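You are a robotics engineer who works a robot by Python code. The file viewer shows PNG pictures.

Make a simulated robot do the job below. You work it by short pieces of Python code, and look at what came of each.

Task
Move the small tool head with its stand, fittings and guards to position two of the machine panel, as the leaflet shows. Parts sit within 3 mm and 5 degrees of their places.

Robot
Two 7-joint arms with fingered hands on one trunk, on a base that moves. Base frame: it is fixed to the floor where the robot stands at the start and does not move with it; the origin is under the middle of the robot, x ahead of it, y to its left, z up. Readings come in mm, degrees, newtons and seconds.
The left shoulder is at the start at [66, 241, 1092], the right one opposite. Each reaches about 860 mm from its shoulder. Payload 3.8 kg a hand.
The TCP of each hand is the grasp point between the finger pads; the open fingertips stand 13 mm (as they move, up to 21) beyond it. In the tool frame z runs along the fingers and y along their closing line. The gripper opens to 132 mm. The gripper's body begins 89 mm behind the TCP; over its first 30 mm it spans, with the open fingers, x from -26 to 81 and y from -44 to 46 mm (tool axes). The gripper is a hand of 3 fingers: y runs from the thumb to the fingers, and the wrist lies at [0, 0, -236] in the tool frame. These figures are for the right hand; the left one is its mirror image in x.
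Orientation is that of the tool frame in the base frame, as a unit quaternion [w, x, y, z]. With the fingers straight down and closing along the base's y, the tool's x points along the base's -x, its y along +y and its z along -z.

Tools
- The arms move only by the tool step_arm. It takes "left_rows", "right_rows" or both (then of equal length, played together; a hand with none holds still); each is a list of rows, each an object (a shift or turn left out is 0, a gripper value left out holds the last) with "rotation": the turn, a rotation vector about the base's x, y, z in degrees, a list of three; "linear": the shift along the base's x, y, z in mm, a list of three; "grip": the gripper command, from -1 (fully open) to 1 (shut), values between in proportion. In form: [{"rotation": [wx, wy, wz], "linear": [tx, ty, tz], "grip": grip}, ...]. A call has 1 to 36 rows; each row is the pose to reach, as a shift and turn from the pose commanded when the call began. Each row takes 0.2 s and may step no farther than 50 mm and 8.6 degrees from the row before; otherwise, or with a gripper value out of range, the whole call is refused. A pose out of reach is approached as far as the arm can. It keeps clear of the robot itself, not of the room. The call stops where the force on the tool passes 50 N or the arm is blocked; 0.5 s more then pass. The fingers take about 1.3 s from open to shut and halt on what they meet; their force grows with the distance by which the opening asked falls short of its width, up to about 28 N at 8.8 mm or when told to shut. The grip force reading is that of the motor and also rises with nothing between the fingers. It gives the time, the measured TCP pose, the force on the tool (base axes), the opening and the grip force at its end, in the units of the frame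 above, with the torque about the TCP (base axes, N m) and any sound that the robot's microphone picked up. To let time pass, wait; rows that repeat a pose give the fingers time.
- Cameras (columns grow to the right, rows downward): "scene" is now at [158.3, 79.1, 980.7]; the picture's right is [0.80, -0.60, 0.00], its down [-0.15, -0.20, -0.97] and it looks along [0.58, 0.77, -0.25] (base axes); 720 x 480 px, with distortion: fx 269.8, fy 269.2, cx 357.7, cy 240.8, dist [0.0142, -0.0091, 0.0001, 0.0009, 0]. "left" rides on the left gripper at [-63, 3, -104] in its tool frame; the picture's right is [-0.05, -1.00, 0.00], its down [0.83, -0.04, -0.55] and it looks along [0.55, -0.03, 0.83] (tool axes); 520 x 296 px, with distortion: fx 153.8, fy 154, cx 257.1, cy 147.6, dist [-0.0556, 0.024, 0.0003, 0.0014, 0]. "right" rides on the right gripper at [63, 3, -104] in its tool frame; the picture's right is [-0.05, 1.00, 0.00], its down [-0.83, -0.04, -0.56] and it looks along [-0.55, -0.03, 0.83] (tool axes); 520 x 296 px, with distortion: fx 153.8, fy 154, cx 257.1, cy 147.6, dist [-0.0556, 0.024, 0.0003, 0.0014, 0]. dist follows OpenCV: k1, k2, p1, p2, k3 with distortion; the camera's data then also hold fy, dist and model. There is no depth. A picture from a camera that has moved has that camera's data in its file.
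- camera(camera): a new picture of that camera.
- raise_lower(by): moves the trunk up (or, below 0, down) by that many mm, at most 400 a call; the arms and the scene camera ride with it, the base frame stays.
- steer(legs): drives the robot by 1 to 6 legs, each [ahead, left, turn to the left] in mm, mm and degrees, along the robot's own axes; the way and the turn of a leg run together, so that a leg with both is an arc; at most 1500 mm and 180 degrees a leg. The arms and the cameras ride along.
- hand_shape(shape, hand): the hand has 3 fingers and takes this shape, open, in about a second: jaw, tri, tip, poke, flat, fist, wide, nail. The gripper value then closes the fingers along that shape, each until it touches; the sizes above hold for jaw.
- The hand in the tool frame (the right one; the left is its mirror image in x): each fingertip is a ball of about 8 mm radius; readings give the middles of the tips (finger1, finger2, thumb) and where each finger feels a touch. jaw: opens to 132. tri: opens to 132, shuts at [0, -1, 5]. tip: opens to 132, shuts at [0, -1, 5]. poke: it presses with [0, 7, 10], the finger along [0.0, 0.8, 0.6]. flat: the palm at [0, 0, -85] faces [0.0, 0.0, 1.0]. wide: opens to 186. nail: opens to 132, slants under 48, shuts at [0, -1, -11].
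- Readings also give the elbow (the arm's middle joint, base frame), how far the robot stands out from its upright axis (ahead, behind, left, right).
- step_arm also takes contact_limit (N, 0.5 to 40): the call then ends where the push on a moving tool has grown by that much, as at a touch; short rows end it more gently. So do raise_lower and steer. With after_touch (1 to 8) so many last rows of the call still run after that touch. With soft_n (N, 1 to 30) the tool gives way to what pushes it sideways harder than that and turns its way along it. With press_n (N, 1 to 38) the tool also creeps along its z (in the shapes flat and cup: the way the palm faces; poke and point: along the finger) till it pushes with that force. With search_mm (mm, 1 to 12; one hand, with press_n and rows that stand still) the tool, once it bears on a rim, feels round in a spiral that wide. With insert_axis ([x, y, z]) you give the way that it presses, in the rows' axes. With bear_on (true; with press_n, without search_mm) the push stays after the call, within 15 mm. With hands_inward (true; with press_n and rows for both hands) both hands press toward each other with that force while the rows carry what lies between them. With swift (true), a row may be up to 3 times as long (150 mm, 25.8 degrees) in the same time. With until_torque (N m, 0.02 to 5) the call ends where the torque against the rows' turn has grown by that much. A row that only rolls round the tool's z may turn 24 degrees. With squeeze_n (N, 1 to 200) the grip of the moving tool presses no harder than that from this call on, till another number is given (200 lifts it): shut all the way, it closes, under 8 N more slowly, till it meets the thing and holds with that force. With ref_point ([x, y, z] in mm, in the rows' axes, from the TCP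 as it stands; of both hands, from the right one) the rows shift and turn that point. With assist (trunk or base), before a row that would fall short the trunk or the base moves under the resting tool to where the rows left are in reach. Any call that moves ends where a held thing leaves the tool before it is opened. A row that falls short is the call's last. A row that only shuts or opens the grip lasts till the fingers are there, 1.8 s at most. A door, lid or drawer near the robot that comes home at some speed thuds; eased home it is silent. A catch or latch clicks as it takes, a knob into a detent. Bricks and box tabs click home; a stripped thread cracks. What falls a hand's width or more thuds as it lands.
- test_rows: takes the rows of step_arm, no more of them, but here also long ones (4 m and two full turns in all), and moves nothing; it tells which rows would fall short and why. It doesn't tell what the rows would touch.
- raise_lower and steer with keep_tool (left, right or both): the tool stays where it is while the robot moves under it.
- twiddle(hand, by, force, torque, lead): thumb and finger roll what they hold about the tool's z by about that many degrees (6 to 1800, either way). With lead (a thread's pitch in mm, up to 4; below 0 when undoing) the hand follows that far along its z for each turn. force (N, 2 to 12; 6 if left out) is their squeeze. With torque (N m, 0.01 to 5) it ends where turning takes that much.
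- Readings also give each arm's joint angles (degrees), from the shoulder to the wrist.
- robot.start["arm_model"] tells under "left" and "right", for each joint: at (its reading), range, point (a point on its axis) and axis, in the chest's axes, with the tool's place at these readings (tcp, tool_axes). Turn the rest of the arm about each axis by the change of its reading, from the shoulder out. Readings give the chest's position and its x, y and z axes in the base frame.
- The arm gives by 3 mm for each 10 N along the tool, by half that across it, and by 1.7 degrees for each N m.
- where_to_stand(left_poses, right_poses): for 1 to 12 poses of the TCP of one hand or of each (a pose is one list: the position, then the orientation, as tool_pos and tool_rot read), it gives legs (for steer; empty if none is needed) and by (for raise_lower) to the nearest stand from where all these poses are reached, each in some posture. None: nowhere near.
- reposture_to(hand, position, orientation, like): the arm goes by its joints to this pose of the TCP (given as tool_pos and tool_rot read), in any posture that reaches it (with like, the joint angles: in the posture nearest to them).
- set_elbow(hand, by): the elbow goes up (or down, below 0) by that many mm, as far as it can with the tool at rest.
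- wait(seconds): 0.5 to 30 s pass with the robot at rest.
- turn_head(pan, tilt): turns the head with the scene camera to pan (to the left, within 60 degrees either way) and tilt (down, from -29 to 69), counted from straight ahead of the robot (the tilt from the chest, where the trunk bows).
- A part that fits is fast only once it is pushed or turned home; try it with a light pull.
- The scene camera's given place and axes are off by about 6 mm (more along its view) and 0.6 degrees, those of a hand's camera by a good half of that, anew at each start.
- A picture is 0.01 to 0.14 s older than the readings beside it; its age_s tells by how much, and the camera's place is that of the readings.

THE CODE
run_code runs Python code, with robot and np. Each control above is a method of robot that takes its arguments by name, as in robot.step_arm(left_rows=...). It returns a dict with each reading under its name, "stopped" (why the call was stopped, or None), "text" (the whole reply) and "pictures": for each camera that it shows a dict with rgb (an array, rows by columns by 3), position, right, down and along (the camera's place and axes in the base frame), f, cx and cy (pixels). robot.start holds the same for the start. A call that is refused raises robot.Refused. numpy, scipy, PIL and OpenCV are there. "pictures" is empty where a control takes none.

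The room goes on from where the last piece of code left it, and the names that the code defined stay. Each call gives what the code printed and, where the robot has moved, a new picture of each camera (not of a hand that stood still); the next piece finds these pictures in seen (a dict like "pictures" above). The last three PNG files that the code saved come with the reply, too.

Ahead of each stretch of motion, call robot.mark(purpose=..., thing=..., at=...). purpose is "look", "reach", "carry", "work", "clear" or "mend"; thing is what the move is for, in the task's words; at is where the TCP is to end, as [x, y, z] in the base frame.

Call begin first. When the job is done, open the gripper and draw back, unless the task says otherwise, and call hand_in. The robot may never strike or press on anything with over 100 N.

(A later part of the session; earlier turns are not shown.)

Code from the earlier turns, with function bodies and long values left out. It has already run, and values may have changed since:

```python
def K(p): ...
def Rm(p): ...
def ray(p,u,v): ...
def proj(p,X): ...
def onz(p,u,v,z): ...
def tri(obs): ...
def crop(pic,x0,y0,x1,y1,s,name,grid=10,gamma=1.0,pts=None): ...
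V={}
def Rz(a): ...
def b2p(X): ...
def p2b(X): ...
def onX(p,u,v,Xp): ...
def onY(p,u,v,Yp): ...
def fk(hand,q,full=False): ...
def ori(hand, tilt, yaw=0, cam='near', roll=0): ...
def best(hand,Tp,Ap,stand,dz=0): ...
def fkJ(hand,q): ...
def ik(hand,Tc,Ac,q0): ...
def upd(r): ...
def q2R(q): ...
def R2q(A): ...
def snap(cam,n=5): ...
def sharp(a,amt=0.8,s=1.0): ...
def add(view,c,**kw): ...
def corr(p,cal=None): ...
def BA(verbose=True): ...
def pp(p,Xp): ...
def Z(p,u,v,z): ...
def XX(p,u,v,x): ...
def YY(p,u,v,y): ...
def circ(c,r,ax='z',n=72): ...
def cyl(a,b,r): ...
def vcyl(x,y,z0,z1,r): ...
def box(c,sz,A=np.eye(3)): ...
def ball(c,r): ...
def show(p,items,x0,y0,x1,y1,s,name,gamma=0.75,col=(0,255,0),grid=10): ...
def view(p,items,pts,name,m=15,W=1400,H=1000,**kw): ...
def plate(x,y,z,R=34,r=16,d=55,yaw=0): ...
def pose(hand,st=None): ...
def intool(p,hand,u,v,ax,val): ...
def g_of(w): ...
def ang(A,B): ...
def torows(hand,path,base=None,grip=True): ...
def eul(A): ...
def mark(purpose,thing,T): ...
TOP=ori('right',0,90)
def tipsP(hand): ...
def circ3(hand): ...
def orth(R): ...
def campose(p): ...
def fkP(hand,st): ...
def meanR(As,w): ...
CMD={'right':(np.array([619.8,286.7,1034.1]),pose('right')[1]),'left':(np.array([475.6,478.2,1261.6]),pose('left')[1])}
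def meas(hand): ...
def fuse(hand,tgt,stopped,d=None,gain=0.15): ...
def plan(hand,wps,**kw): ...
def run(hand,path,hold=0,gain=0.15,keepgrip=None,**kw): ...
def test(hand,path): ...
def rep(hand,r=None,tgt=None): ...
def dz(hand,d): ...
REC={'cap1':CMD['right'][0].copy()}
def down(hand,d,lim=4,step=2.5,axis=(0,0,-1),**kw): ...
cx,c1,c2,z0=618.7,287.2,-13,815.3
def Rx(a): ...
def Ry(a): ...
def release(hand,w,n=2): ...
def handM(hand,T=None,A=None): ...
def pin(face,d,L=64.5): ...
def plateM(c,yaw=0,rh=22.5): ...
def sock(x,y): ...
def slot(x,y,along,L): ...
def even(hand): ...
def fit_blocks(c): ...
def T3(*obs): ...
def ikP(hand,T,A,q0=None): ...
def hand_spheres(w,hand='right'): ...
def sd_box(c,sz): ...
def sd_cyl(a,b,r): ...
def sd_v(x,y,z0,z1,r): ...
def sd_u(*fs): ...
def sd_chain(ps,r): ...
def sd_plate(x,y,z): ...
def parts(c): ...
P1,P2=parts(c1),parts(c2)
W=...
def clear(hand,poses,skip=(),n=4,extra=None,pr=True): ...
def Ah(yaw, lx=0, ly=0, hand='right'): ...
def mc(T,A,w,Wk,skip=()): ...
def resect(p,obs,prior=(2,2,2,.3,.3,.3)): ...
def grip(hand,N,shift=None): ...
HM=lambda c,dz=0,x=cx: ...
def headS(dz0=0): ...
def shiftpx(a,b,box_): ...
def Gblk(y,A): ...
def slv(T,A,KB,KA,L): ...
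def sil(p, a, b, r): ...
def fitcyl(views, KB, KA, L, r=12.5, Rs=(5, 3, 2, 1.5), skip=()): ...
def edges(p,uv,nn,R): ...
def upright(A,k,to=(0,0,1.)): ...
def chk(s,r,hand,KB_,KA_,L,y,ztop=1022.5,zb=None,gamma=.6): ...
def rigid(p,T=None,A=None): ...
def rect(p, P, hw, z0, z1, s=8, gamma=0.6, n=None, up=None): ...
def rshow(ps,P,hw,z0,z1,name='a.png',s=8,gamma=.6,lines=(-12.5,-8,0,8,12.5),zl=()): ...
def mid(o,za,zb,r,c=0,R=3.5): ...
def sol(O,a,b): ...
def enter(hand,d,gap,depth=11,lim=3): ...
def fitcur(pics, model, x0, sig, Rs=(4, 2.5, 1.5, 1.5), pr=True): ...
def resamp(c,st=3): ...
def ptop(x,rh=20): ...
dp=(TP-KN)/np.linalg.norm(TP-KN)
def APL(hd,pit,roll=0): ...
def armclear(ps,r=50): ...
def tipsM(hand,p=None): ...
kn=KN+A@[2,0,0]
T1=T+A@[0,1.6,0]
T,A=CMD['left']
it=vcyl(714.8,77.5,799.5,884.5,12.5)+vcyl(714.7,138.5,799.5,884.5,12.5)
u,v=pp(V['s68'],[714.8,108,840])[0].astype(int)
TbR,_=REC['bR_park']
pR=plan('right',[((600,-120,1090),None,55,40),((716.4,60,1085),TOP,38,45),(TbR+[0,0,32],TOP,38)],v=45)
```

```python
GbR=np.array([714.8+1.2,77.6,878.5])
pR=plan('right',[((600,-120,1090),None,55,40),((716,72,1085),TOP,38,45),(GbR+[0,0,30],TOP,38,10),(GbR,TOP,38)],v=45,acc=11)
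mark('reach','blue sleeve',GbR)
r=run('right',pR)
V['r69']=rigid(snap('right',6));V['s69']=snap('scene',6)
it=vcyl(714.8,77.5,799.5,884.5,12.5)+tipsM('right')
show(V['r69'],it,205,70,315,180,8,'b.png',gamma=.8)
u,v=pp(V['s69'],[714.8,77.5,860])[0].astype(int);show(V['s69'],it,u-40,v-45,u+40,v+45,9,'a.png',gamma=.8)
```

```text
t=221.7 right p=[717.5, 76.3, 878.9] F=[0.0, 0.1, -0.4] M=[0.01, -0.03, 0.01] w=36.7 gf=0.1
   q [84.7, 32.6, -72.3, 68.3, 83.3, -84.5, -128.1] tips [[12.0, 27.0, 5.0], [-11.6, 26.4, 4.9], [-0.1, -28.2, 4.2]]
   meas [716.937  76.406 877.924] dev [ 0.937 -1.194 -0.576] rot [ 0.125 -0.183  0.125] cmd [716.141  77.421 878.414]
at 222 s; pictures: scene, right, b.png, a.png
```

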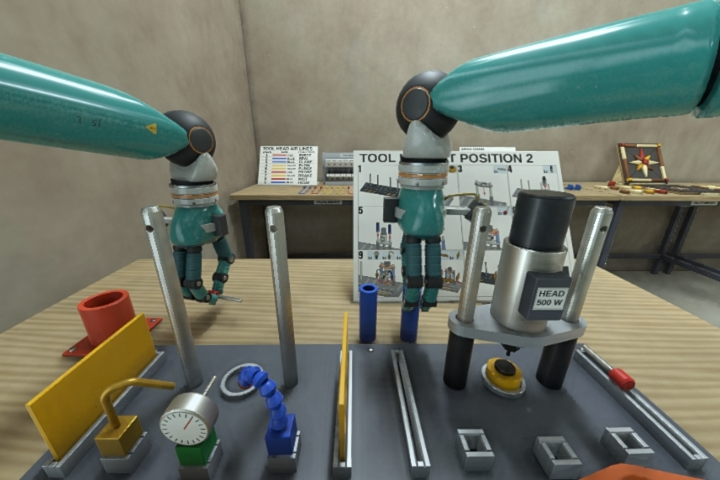

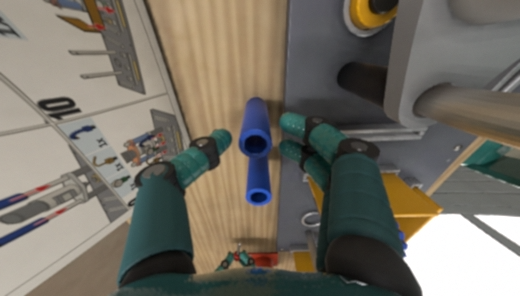

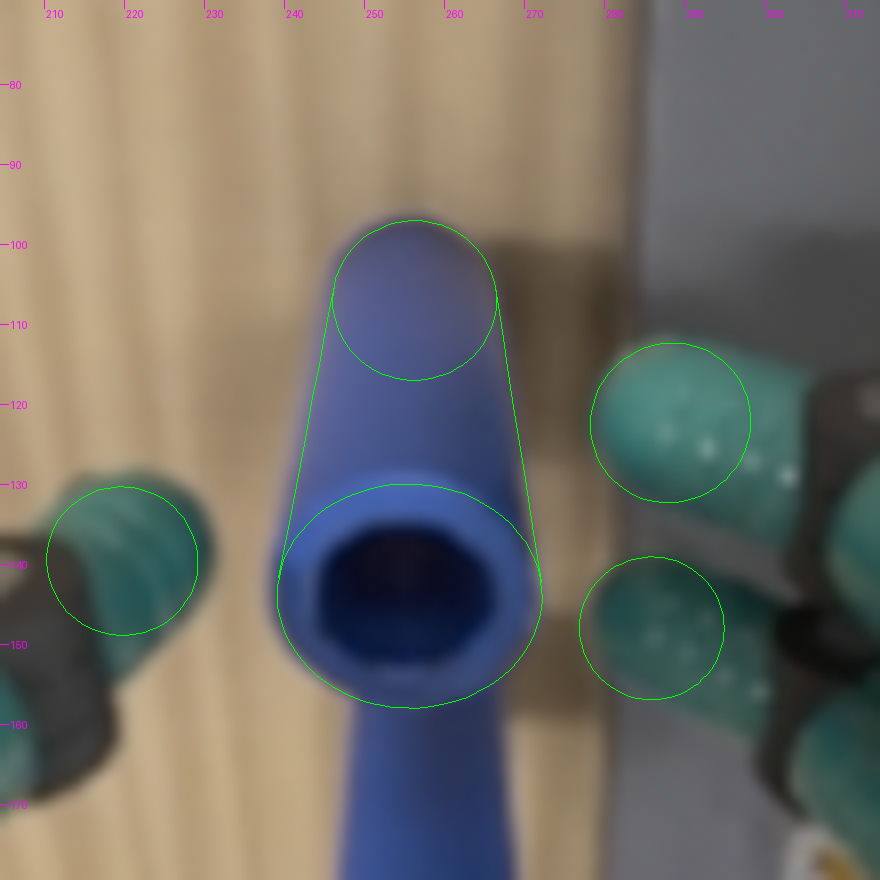

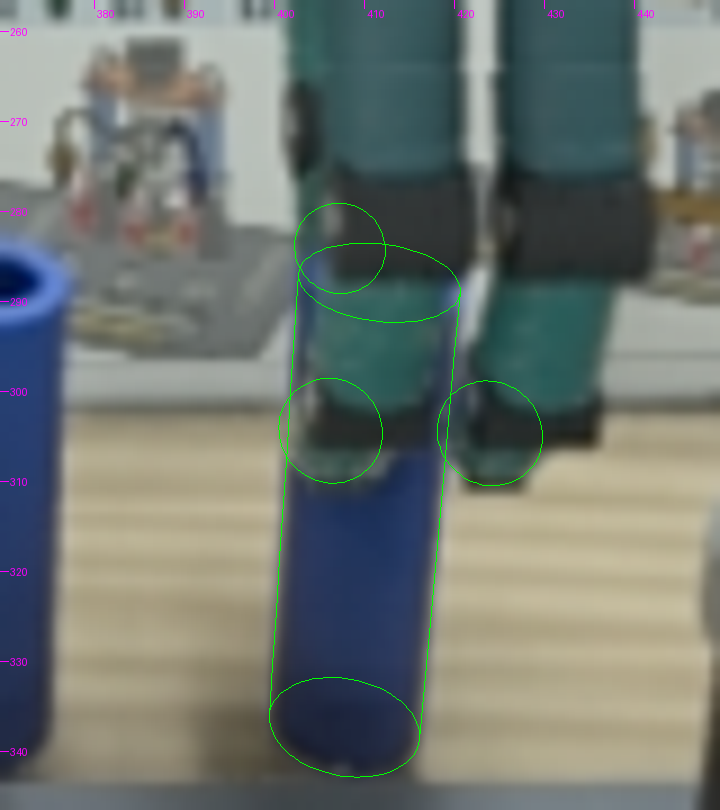

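```python
r=grip('right',15)
if even('right'):
    T,A=CMD['right'];ct=circ3('right');W.pop('blueR')
    BB=A.T@(np.array([714.8,77.5,799.5])-T);BA=np.array([0,0,-1.]);print(BB)
    Tins=np.array([cx,c2-55,1027.5])-A@BB
    path=plan('right',[((T[0],T[1],1115),A,None,70),((665,-50,1120),A,None,30),(Tins+[0,0,9],A,None,10),(Tins,A)],v=40,acc=11)
    print([np.round(T_+A_@BB,0).tolist() for T_,A_,w in path])
    held=np.array([(*(BB+BA*t),12.5) for t in np.linspace(12,75,6)])
    for i in range(1,len(path),4): clear('right',path[i:i+4],extra=held)
    clear('right',[(Tins+[0,0,-z],A,w) for z in np.linspace(0,125.5,12) for w in(20,38)])
```

```text
t=223.6 right p=[717.4, 76.1, 878.9] F=[-0.3, -0.3, 0.6] M=[-0.04, -0.02, 0.04] w=15.7 gf=10.7
   q [84.7, 32.6, -72.3, 68.4, 83.3, -84.5, -128.0] tips [[11.7, 14.4, 5.1], [-12.0, 16.4, 4.8], [0.8, -16.8, 3.6]]
   > right_mean force: [0.15, -0.17, -0.05]
   > right_touch: [[8.3, 11.1, 4.9], [-9.3, 11.1, 4.9], [-0.1, -10.9, 4.1]]
held centre tool [-1.327  1.447  4.5  ] panel [716.007  77.428 874.398] r 10.4
[-0.054  1.378 78.913]
[[715.0, 78.0, 807.0], [715.0, 78.0, 824.0], [715.0, 78.0, 853.0], [715.0, 78.0, 890.0], [715.0, 78.0, 929.0], [715.0, 77.0, 968.0], [713.0, 72.0, 1001.0], [706.0, 57.0, 1024.0], [696.0, 31.0, 1037.0], [682.0, -4.0, 1039.0], [668.0, -35.0, 1040.0], [651.0, -53.0, 1040.0], [634.0, -62.0, 1038.0], [623.0, -66.0, 1036.0], [619.0, -68.0, 1033.0], [619.0, -68.0, 1028.0]]
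  clear: table 24.4 (held), panel 26.1 (held), leaflet 30.4 (thumb1), blueL 31.3 (finger0)
  clear: leaflet 30.4 (thumb1), head 56.6 (held), post2L 62.3 (held), blueL 94.3 (held)
  clear: post2R 16.2 (held), head 21.2 (held), post2L 63.6 (held), leaflet 84.3 (thumb1)
  clear: post2R 4.5 (held), head 21.8 (held), post2L 90.9 (held), grey 125.0 (held)
  clear: post2R 3.3 (thumb0), head 13.2 (finger0), grey 63.4 (nail), blackR 76.2 (nail)
at 224 s; pictures: scene, right
```

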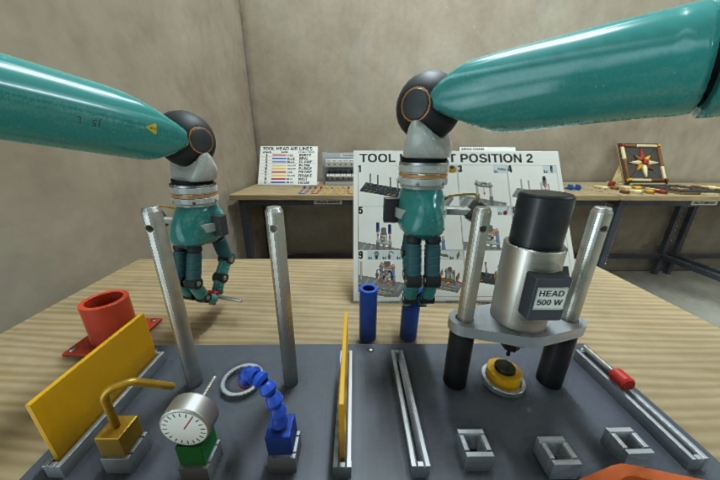

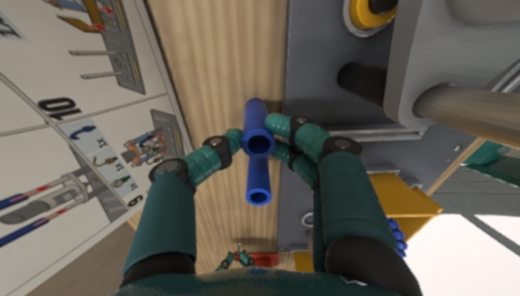

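```python
mark('carry','blue sleeve',Tins+[0,0,-125.5])
r=run('right',path,hold=1)
V['s70']=snap('scene',6);V['r70']=rigid(snap('right',6))
O=rshow([V['s70'],V['r70']],(cx,c2-55,0),30,975,1105,zl=(1022.5,),s=7)
for o,c in zip(O,(0,0)): print(o[3],'post',mid(o,985,1010,8),'sleeve low',mid(o,1032,1045,12.3,c,5),'high',mid(o,1065,1078,12.3,c,5))
T,A=CMD['right']
show(V['r70'],slv(T,A,BB,BA,85)+vcyl(cx,c2-55,902,1022.5,8),215,60,305,170,8,'b.png',gamma=.8)
```

```text
t=227.8 right p=[619.2, -68.0, 1106.0] F=[0.2, 0.4, -1.0] M=[-0.0, -0.03, 0.0] w=15.7 gf=10.8
   q [97.0, 68.2, -63.3, 99.1, 104.9, -102.2, -125.6] tips [[11.7, 14.4, 5.1], [-12.0, 16.4, 4.8], [0.8, -16.8, 3.6]]
   > right_touch: [[8.1, 10.5, 4.5], [-8.2, 11.9, 5.3], [0.4, -11.3, 3.4]]
   meas [ 618.881  -68.001 1105.099] dev [-1.16   0.079 -1.315] rot [0.091 0.227 0.111] cmd [ 619.867  -68.067 1106.216]
[-0.685 -0.729  0.   ] post (np.float64(-0.21), np.float64(8.14)) sleeve low (np.float64(-0.86), np.float64(12.79)) high (np.float64(-0.07), np.float64(12.71))
[ 0.997 -0.071  0.   ] post (np.float64(1.79), np.float64(9.71)) sleeve low (np.float64(1.64), np.float64(15.0)) high (np.float64(1.64), np.float64(10.14))
at 228 s; pictures: scene, right, a.png, b.png
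```

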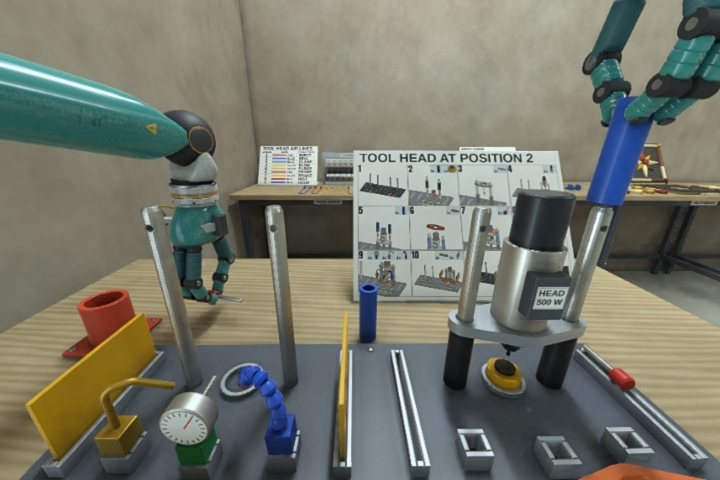

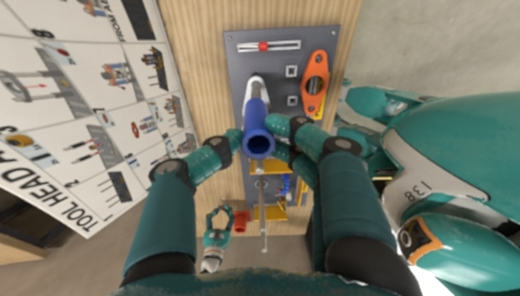

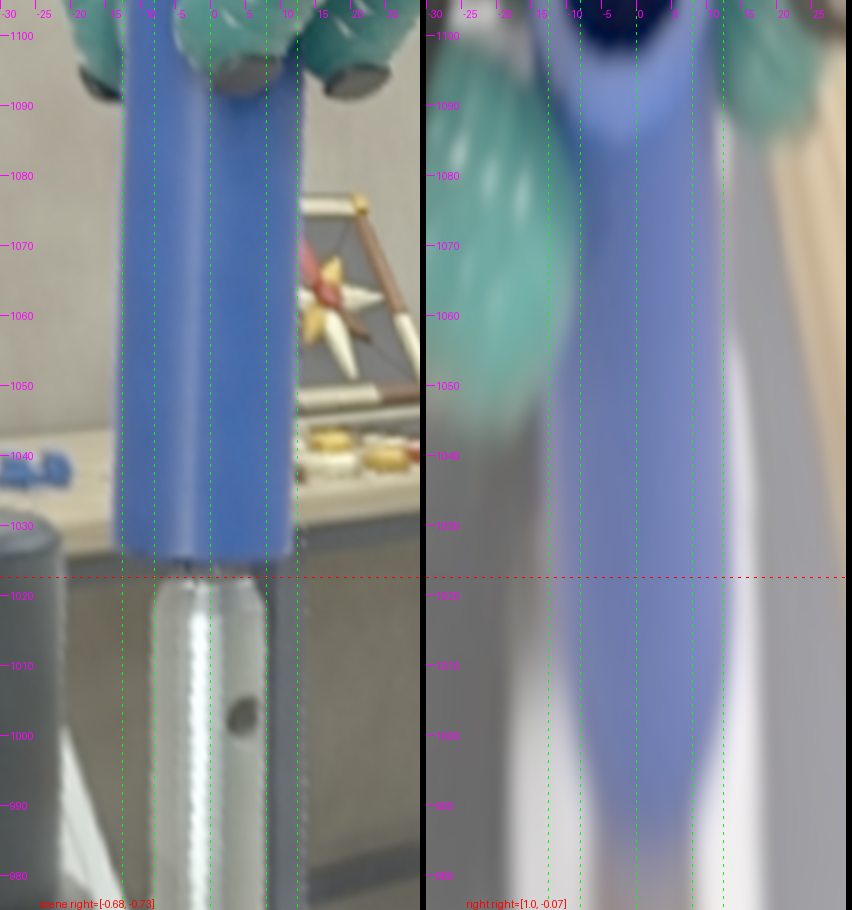

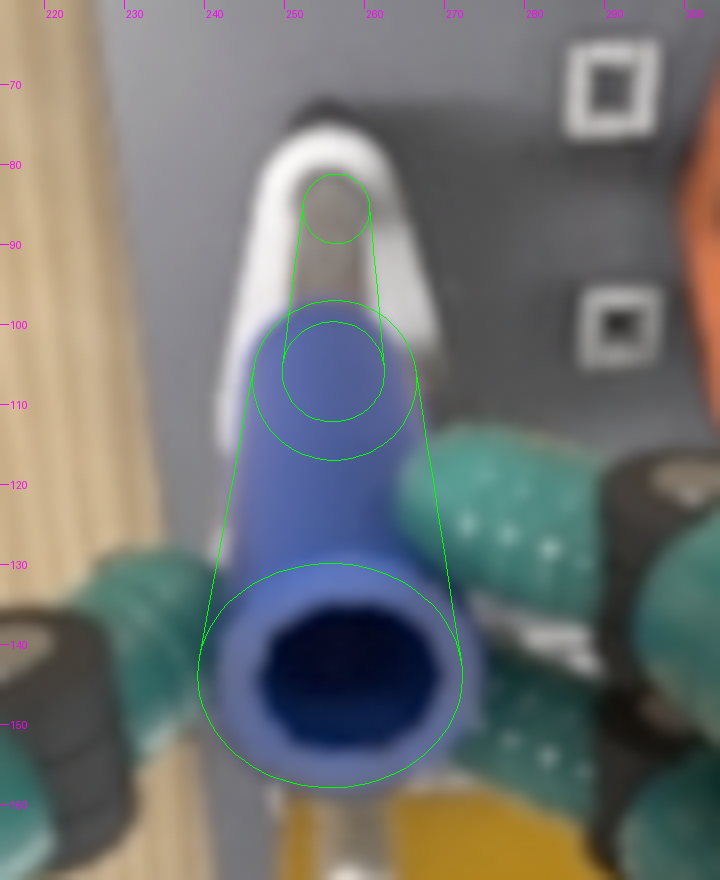

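```python
def slide(hand,base,d,ax,dist,lim=4):
    # base: tool-frame point to keep; d: its offset from the post; ax: lean per mm
    T,A=CMD[hand];B=T+A@base-d;v=np.array([ax[0],ax[1],1.]);v/=np.linalg.norm(v);A1=upright(A,A.T@v) if np.linalg.norm(ax)>1e-4 else A
    T1=B-A1@base;n=int(np.ceil((dist-10)/5))
    zs=[0.5,3,6.5]+list(np.linspace(10,dist-3,n))+[dist,dist+3,dist+5]
    return run(hand,[(T1+[0,0,-z],A1,0) for z in zs],contact_limit=lim)
d=sol(O,-.9,.2);ax=sol(O,.024,-.028);print(d,ax)
r=slide('right',BB,d,ax,124.5)
V['s71']=snap('scene',4)
O=rshow([V['s71']],(cx,c2-55,0),40,880,1040,zl=(902,987),s=5)
```

```text
[0.27  0.981 0.   ] [-0.029 -0.006  0.   ]
t=234.2 right p=[620.8, -69.6, 980.5] F=[-0.7, -0.6, 1.3] M=[0.0, 0.0, 0.0] w=15.6 gf=13.9
   q [86.3, 66.5, -69.7, 103.2, 96.1, -90.1, -125.0] tips [[11.7, 14.4, 5.1], [-12.0, 16.4, 4.8], [0.8, -16.8, 3.6]]
   STOPPED: stopped in row 29 (right hand): the force on the tool changed by as much as was asked; the commanded pose now lies on the row's line, as far along as the tool got
   > right_touch: [[7.8, 11.5, 5.2], [-8.1, 12.2, 5.6], [0.1, -9.8, 3.7]]
   > stopped in row 29 (right hand): the force on the tool changed by as much as was asked; the commanded pose now lies on the row's line, as far along as the tool got
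   meas [621.041 -68.876 979.85 ] dev [-0.804 -0.312  3.206] rot [-0.071 -0.048  0.092] cmd [621.493 -68.682 979.856]
at 234 s; pictures: scene, right, a.png
```

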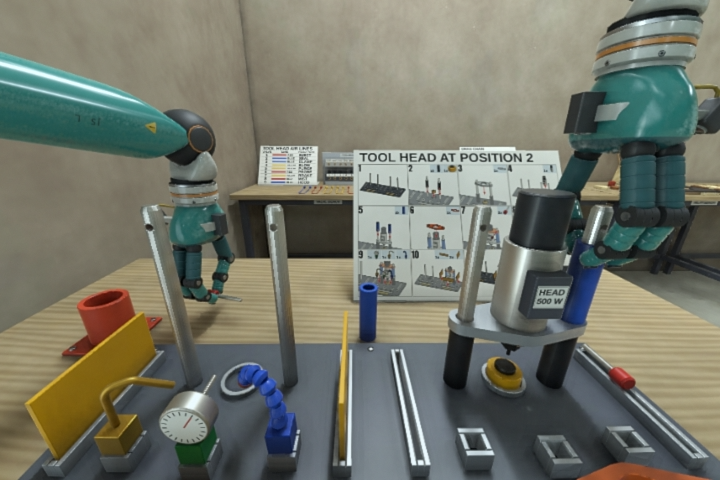

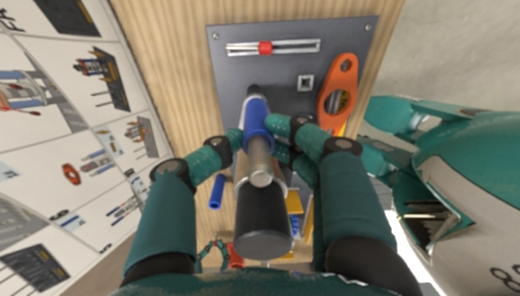

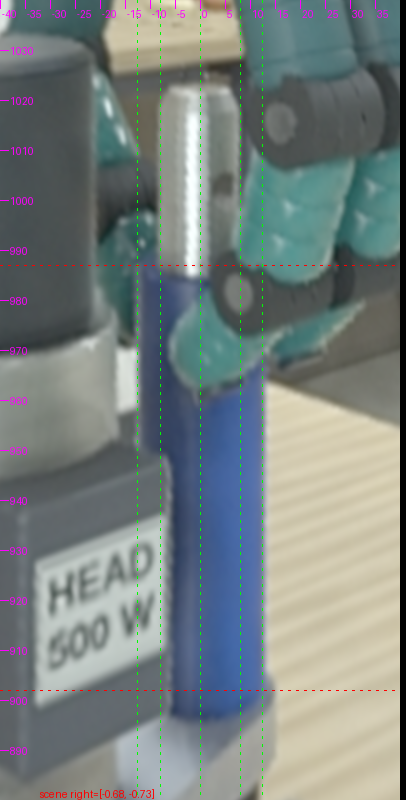

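```python
W['blueR']=P2['blueR'];T,A=CMD['right']
GbL=np.array([714.7+0.2,138.6,878.5])
pR=plan('right',[((T[0],T[1],1080),A,38,28),((715,128,1075),TOP,38,45),(GbL+[0,0,30],TOP,38,10),(GbL,TOP,38)],w0=38,v=45,acc=11)
ok=min(clear('right',pR[i:i+3])[0][1][0] for i in range(0,len(pR),3))
test('right',pR)
if ok>3:
    mark('clear','blue sleeve',(T[0],T[1],1060))
    release('right',38)
    mark('reach','blue sleeve',GbL)
    r=run('right',pR)
    V['r72']=rigid(snap('right',6));V['s72']=snap('scene',6)
    it=vcyl(714.7,138.5,799.5,884.5,12.5)+tipsM('right')
    show(V['r72'],it,205,70,315,180,8,'b.png',gamma=.8)
    u,v=pp(V['s72'],[714.7,138.5,860])[0].astype(int);show(V['s72'],it,u-40,v-45,u+40,v+45,9,'a.png',gamma=.8)
```

```text
clear: blueR 6.3 (finger0), post2R 10.8 (finger0), head 17.1 (finger0), grey 71.1 (nail)
  clear: head 29.1 (nail), post2R 33.9 (finger0), post2L 63.8 (finger0), blueR 65.2 (nail)
  clear: head 28.0 (nail), post2L 42.2 (nail), leaflet 46.5 (thumb1), post2R 71.6 (nail)
  clear: leaflet 26.9 (thumb1), post2L 72.5 (finger1), post1R 78.2 (finger1), blueL 85.5 (nail)
  clear: blueL 9.0 (thumb0), guardR 23.0 (finger0), leaflet 26.9 (thumb1), slots1 61.1 (nail)
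  clear: blueL 6.7 (thumb0), guardR 16.8 (finger1), leaflet 27.0 (thumb1), slots1 45.1 (nail)
17 rows: every row is in reach
t=235.3 right p=[620.9, -69.6, 980.0] F=[-0.4, 0.3, 0.3] M=[-0.03, 0.0, 0.01] w=37.2 gf=0.1
   q [86.3, 66.5, -69.7, 103.2, 96.1, -90.0, -125.0] tips [[11.9, 26.0, 5.6], [-11.5, 26.7, 4.8], [-0.4, -27.5, 4.5]]
   > right_mean force: [0.31, -0.13, 0.66]
t=239.0 right p=[717.2, 137.1, 880.5] F=[0.6, -0.2, 0.9] M=[0.02, -0.01, -0.01] w=37.2 gf=0.1
   q [90.0, 23.9, -76.9, 60.3, 87.1, -82.7, -126.1] tips [[11.5, 27.3, 5.1], [-11.5, 26.7, 4.8], [-0.4, -27.5, 4.5]]
   meas [715.729 137.369 879.577] dev [ 0.829 -1.231  1.077] rot [-0.017  0.146 -0.024] cmd [715.024 138.415 878.662]
at 239 s; pictures: scene, right, b.png, a.png
```

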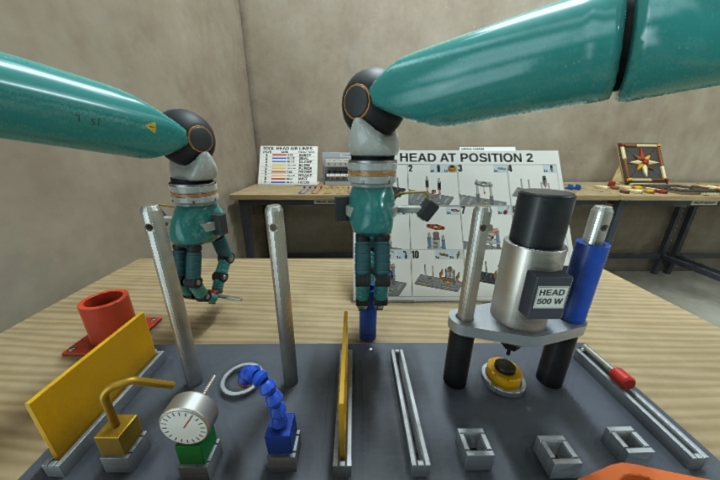

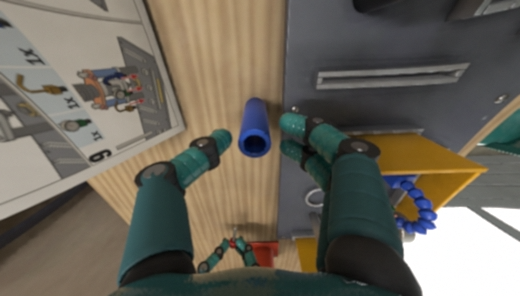

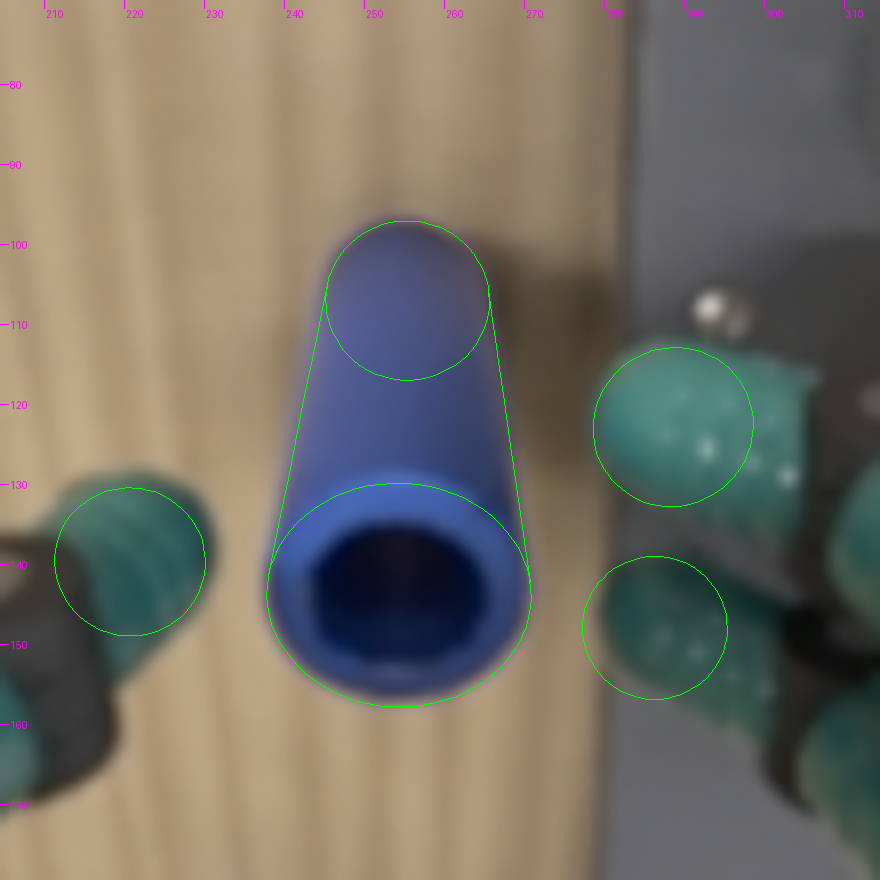

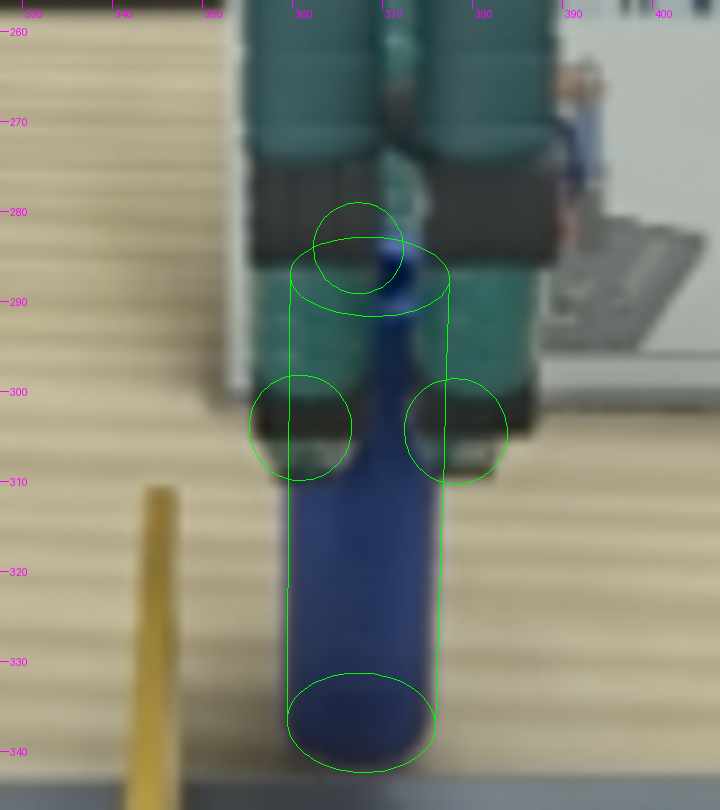

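```python
r=grip('right',15,shift=[2.6,0,0])
if even('right'):
    T,A=CMD['right'];ct=circ3('right');W.pop('blueL')
    BB=A.T@(np.array([714.7,138.5,799.5])-T);print(BB)
    Tins=np.array([cx,c2+55,1027.5])-A@BB
    path=plan('right',[((T[0],T[1],1122),A,None,80),(Tins+[0,0,12],A,None,14),(Tins,A)],v=40,acc=11)
    held=np.array([(*(BB+BA*t),12.5) for t in np.linspace(12,75,6)])
    ok=min(clear('right',path[i:i+4],extra=held)[0][1][0] for i in range(1,len(path),4))
    clear('right',[(Tins+[0,0,-z],A,w) for z in np.linspace(0,125.5,12) for w in(20,38)])
    if ok>3:
        mark('carry','blue sleeve',Tins+[0,0,-125.5])
        r=run('right',path,hold=1)
        V['s73']=snap('scene',6);V['r73']=rigid(snap('right',6))
        O=rshow([V['s73'],V['r73']],(cx,c2+55,0),30,975,1105,zl=(1022.5,),s=7)
        for o,c in zip(O,(0,0)): print(o[3],'post',mid(o,985,1010,8,0,2),'sleeve low',mid(o,1032,1045,12.3,c,4),'high',mid(o,1065,1078,12.3,c,4))
        T,A=CMD['right']
        show(V['r73'],slv(T,A,BB,BA,85)+vcyl(cx,c2+55,902,1022.5,8),215,60,305,170,8,'b.png',gamma=.8)
```

```text
t=240.9 right p=[719.1, 137.6, 878.9] F=[0.7, 0.4, -0.4] M=[-0.03, -0.05, -0.03] w=17.7 gf=10.6
   q [90.1, 23.3, -76.9, 59.0, 87.1, -82.7, -126.8] tips [[12.6, 16.2, 5.1], [-12.1, 15.8, 4.6], [0.5, -17.5, 3.5]]
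   > right_mean force: [0.02, -0.03, 0.28]
   > right_touch: [[8.5, 10.7, 5.2], [-7.8, 12.1, 5.0], [-0.2, -9.6, 3.0]]
held centre tool [0.484 1.528 4.4  ] panel [717.563 137.124 874.506] r 11.0
[-0.088  2.894 79.163]
  clear: table 24.9 (held), panel 26.3 (held), leaflet 28.9 (thumb1), guardR 39.8 (finger0)
  clear: leaflet 29.0 (thumb1), post2L 72.9 (held), post1R 97.2 (finger0), head 100.7 (held)
  clear: post2L 15.4 (held), head 27.8 (held), post2R 96.3 (held), leaflet 102.9 (thumb1)
  clear: post2L 4.5 (held), head 21.8 (held), post2R 90.9 (held), blueR 98.2 (held)
  clear: post2L 3.2 (finger0), head 12.5 (finger0), grey 63.7 (nail), post2R 63.8 (cam)
t=244.4 right p=[622.8, 42.9, 1108.5] F=[0.1, 0.2, -0.7] M=[0.0, -0.02, -0.01] w=16.0 gf=14.9
   q [102.0, 52.3, -64.1, 94.4, 103.8, -102.4, -113.6] tips [[12.6, 16.2, 5.1], [-12.1, 15.8, 4.6], [0.3, -16.0, 3.7]]
   > right_touch: [[8.2, 11.2, 4.7], [-8.2, 12.4, 5.5], [0.7, -10.3, 4.0]]
   meas [ 622.301   43.133 1107.912] dev [0.677 1.218 1.251] rot [ 0.087  0.112 -0.006] cmd [ 621.726   42.098 1106.849]
[-0.436 -0.9    0.   ] post (np.float64(-0.07), np.float64(7.86)) sleeve low (np.float64(-1.21), np.float64(12.71)) high (np.float64(-1.07), np.float64(12.71))
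[ 0.999 -0.041  0.   ] post (np.float64(-0.0), np.float64(9.93)) sleeve low (np.float64(2.57), np.float64(12.93)) high (np.float64(3.07), np.float64(11.43))
at 244 s; pictures: scene, right, a.png, b.png
```

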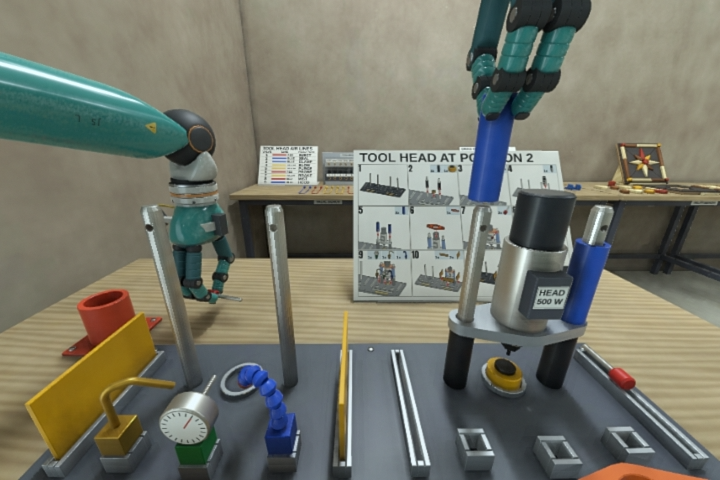

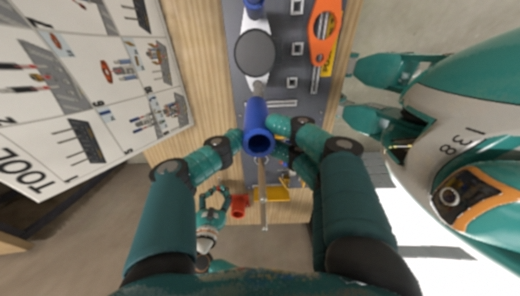

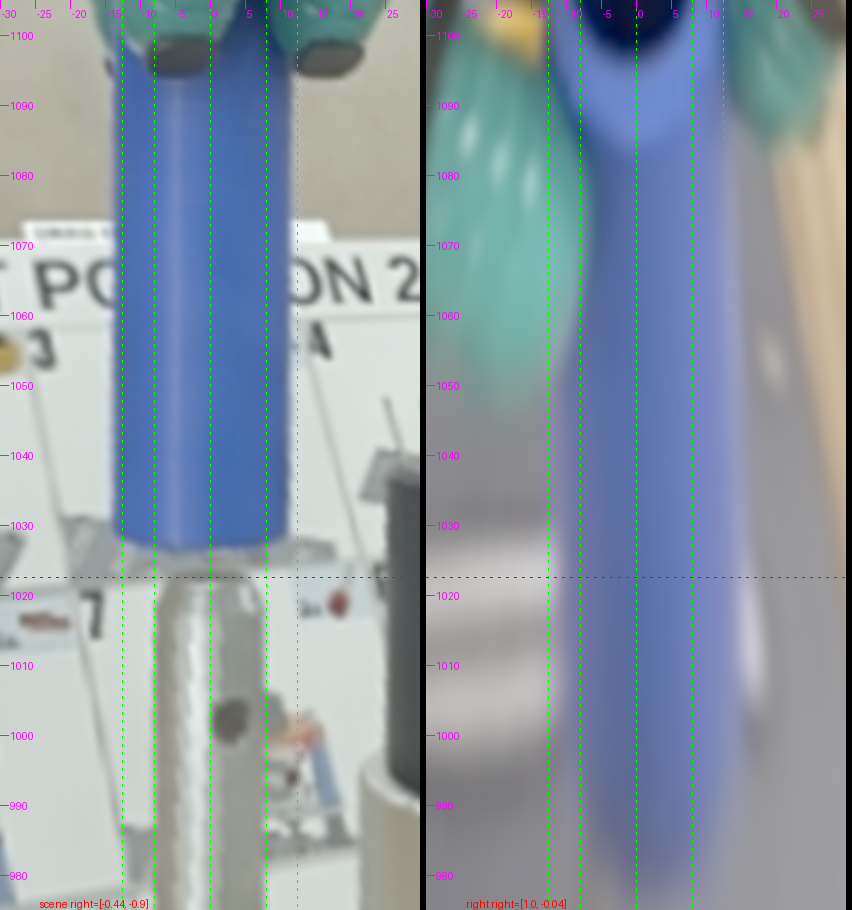

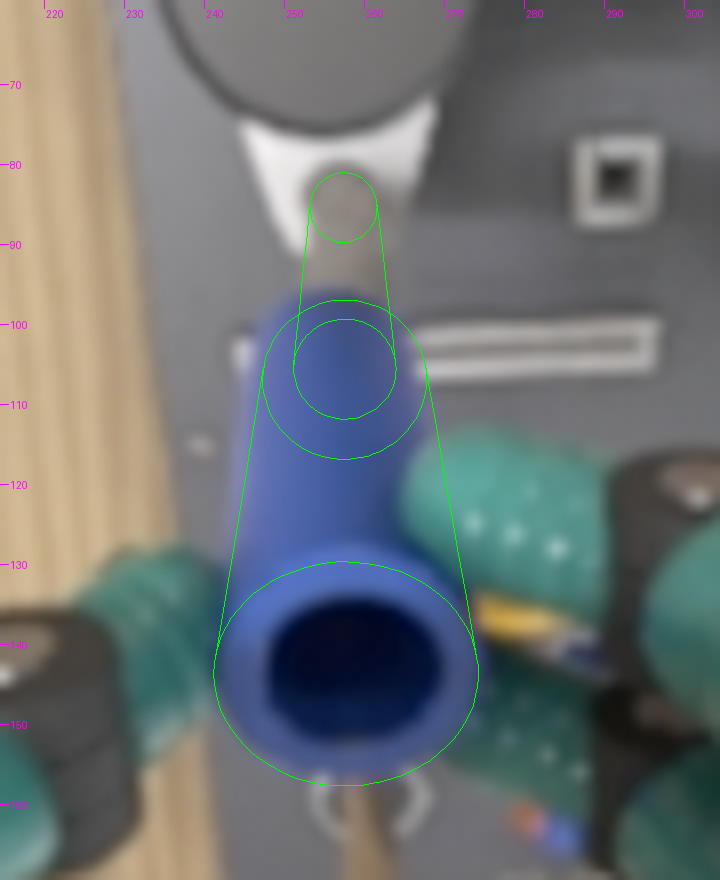

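```python
d=sol(O,-1.2,1.2);ax=sol(O,.004,-.022);print(d,ax)
r=slide('right',BB,d,ax,126)
V['s74']=snap('scene',4)
O=rshow([V['s74']],(cx,c2+55,0),40,880,1040,zl=(902,987),s=5)
V['l74']=snap('left',6);shiftpx(V['l68'],V['l74'],(225,110,290,195));rep('left')
```

```text
[1.231 0.737 0.   ] [-0.022  0.006  0.   ]
t=251.0 right p=[623.3, 40.3, 981.9] F=[-0.5, 0.7, 1.5] M=[0.01, -0.02, -0.01] w=16.3 gf=15.2
   q [90.6, 51.1, -70.3, 99.4, 94.6, -90.7, -113.0] tips [[12.6, 16.2, 5.1], [-12.1, 15.8, 4.6], [0.3, -16.0, 3.7]]
   STOPPED: stopped in row 30 (right hand): the force on the tool changed by as much as was asked; the commanded pose now lies on the row's line, as far along as the tool got
   > right_touch: [[8.2, 11.3, 4.5], [-7.5, 12.0, 4.9], [0.2, -9.9, 4.1]]
   > stopped in row 30 (right hand): the force on the tool changed by as much as was asked; the commanded pose now lies on the row's line, as far along as the tool got
   meas [623.226  40.944 981.277] dev [1.01  0.066 5.513] rot [ 0.134 -0.126  0.035] cmd [622.608  40.936 981.275]
t=251.0 left p=[775.8, 394.8, 846.3] F=[0.0, 0.1, 0.0] M=[0.03, -0.01, 0.04] w=11.3 gf=12.2
   q [82.0, 39.6, -76.5, 51.3, -93.0, 78.7, 15.5] tips [[-12.2, 12.2, 5.4], [12.3, 11.8, 4.2], [0.0, -12.9, 3.8]]
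at 251 s; pictures: scene, right, a.png, c.png
```

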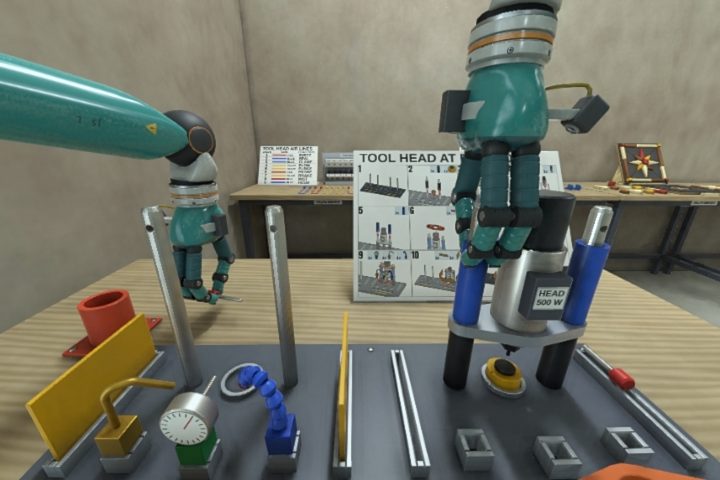

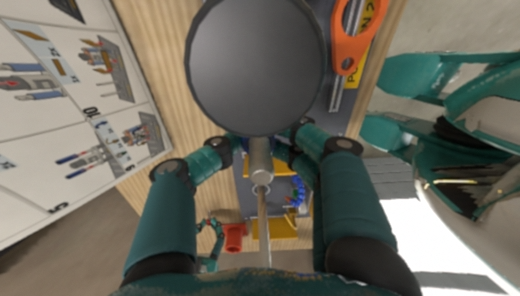

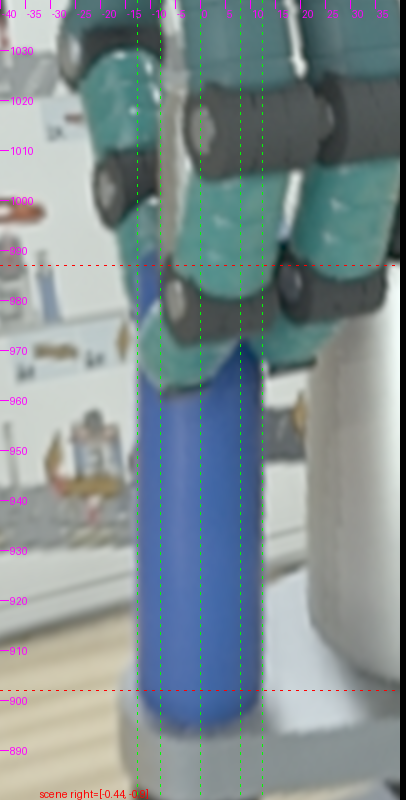

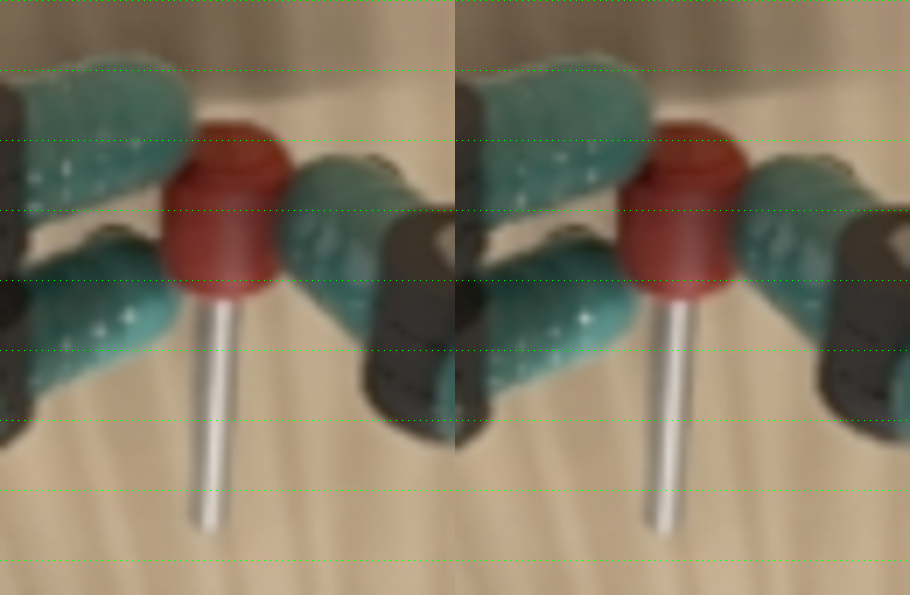

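```python
W['blueL']=P2['blueL'];T,A=CMD['right'];To,_=REC['or_park']
pR=plan('right',[((T[0],T[1],1072),A,38,28),((505,-25,1050),TOP,60,60),(To+[0,0,70],TOP,74,30),(To+[0,0,22],TOP,74)],w0=38,v=42,acc=11)
ok=min(clear('right',pR[i:i+3])[0][1][0] for i in range(0,len(pR),3))
test('right',pR+[(To,TOP,74)])
if ok>3:
    mark('clear','blue sleeve',(T[0],T[1],1060))
    release('right',38)
    mark('reach','orange plate',To)
    r=run('right',pR)
    V['r75']=rigid(snap('right',6))
    otop=lambda x:ptop(x,22.5)
    x=fitcur([V['r75']],otop,[484.3,-47.3,835,0,0,0],[3,3,.7,3,.5,.5])
    show(V['r75'],otop(x)+tipsM('right'),170,30,350,200,6,'a.png',gamma=.8)
```

```text
clear: blueL 5.2 (finger0), post2L 9.7 (finger0), head 14.9 (finger0), post2R 69.0 (cam)
  clear: head 20.4 (nail), post2L 27.1 (finger0), blueL 57.5 (nail), post2R 82.7 (thumb0)
  clear: head 12.6 (nail), post2L 42.4 (nail), post2R 60.0 (thumb0), blueL 66.0 (nail)
  clear: head 26.6 (thumb1), blueR 53.4 (thumb1), grey 54.0 (thumb0), post2R 56.0 (thumb1)
  clear: plates 9.3 (finger0), sock2 28.5 (nail), head 29.1 (thumb1), panel 36.0 (nail)
  clear: plates 7.2 (thumb0), sock2 25.0 (thumb0), panel 30.7 (nail), head 36.2 (thumb1)
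17 rows: every row is in reach
t=252.2 right p=[623.1, 41.4, 981.7] F=[-0.1, -0.5, -0.3] M=[-0.01, 0.0, 0.03] w=36.8 gf=0.0
   q [90.5, 51.1, -70.3, 99.5, 94.6, -90.6, -113.0] tips [[12.5, 27.2, 4.9], [-12.6, 27.1, 6.3], [0.5, -27.7, 4.2]]
   > right_mean force: [-0.09, -0.01, 1.15]
t=255.8 right p=[484.8, -47.4, 861.8] F=[0.9, -0.3, -0.2] M=[0.01, -0.0, 0.01] w=73.4 gf=0.1
   q [69.8, 69.7, -75.0, 132.4, 75.9, -78.7, -101.4] tips [[12.4, 45.9, 5.0], [-11.9, 43.7, 6.5], [-0.9, -45.8, 4.3]]
   meas [484.543 -46.971 860.59 ] dev [-0.227  0.196 -0.854] rot [0.084 0.065 0.022] cmd [484.737 -47.138 861.315]
fit [484.888 -49.4   834.473  -0.868   0.086  -0.63 ] rms px 0.34 [183]
at 256 s; pictures: scene, right, a.png
```

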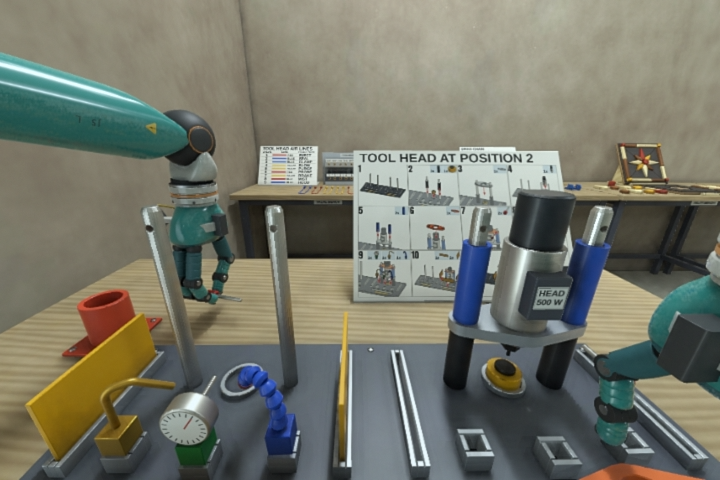

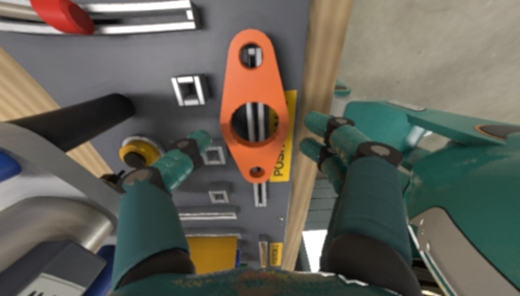

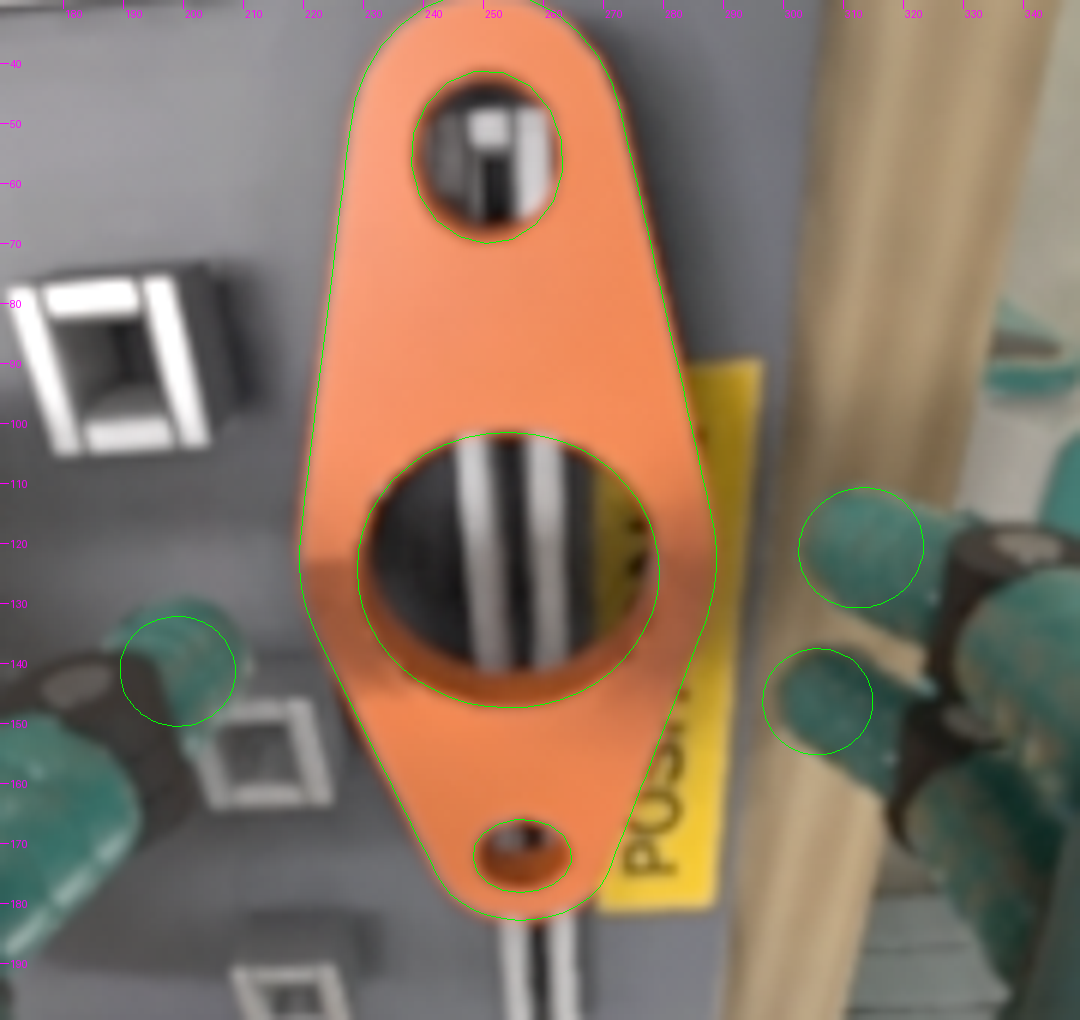

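```python
Ao=Rz(np.radians(-.8))@TOP;Go=np.array([485.9,-49.1,839.2])
r=run('right',plan('right',[(Go,Ao,73)],v=14))
r=grip('right',18)
V['r76']=rigid(snap('right',6))
x=fitcur([V['r76']],otop,[484.9,-49.4,834.6,-.9,0,0],[3,3,.7,3,.5,.5])
show(V['r76'],otop(x)+tipsM('right'),170,20,350,215,5,'a.png',gamma=.8)
T,A=CMD['right'];PC=A.T@(x[:3]-T);print(PC)
```

```text
t=256.7 right p=[485.8, -49.6, 840.9] F=[0.8, -1.4, 0.2] M=[0.02, 0.02, 0.01] w=73.4 gf=0.1
   q [67.4, 68.5, -76.4, 130.5, 72.5, -77.2, -101.2] tips [[11.9, 43.9, 5.4], [-11.9, 43.7, 6.5], [-0.9, -45.8, 4.3]]
   meas [485.634 -49.074 839.484] dev [-0.266  0.026  0.284] rot [0.056 0.136 0.026] cmd [485.86  -49.096 839.243]
t=258.5 right p=[485.8, -49.5, 840.8] F=[-0.1, -0.4, 0.3] M=[-0.0, -0.01, -0.01] w=54.3 gf=18.3
   q [67.4, 68.5, -76.4, 130.6, 72.5, -77.2, -101.2] tips [[12.6, 34.7, 4.8], [-12.3, 36.0, 6.2], [0.4, -35.9, 3.7]]
   > right_mean force: [-0.08, -0.03, 0.09]
   > right_touch: [[10.7, 29.9, 5.2], [-9.6, 29.9, 6.7], [-0.3, -29.3, 4.5]]
fit [484.234 -48.612 835.116  -0.359   0.161  -0.442] rms px 0.35 [169]
[-0.461  1.631  4.128]
at 259 s; pictures: scene, right, a.png
```

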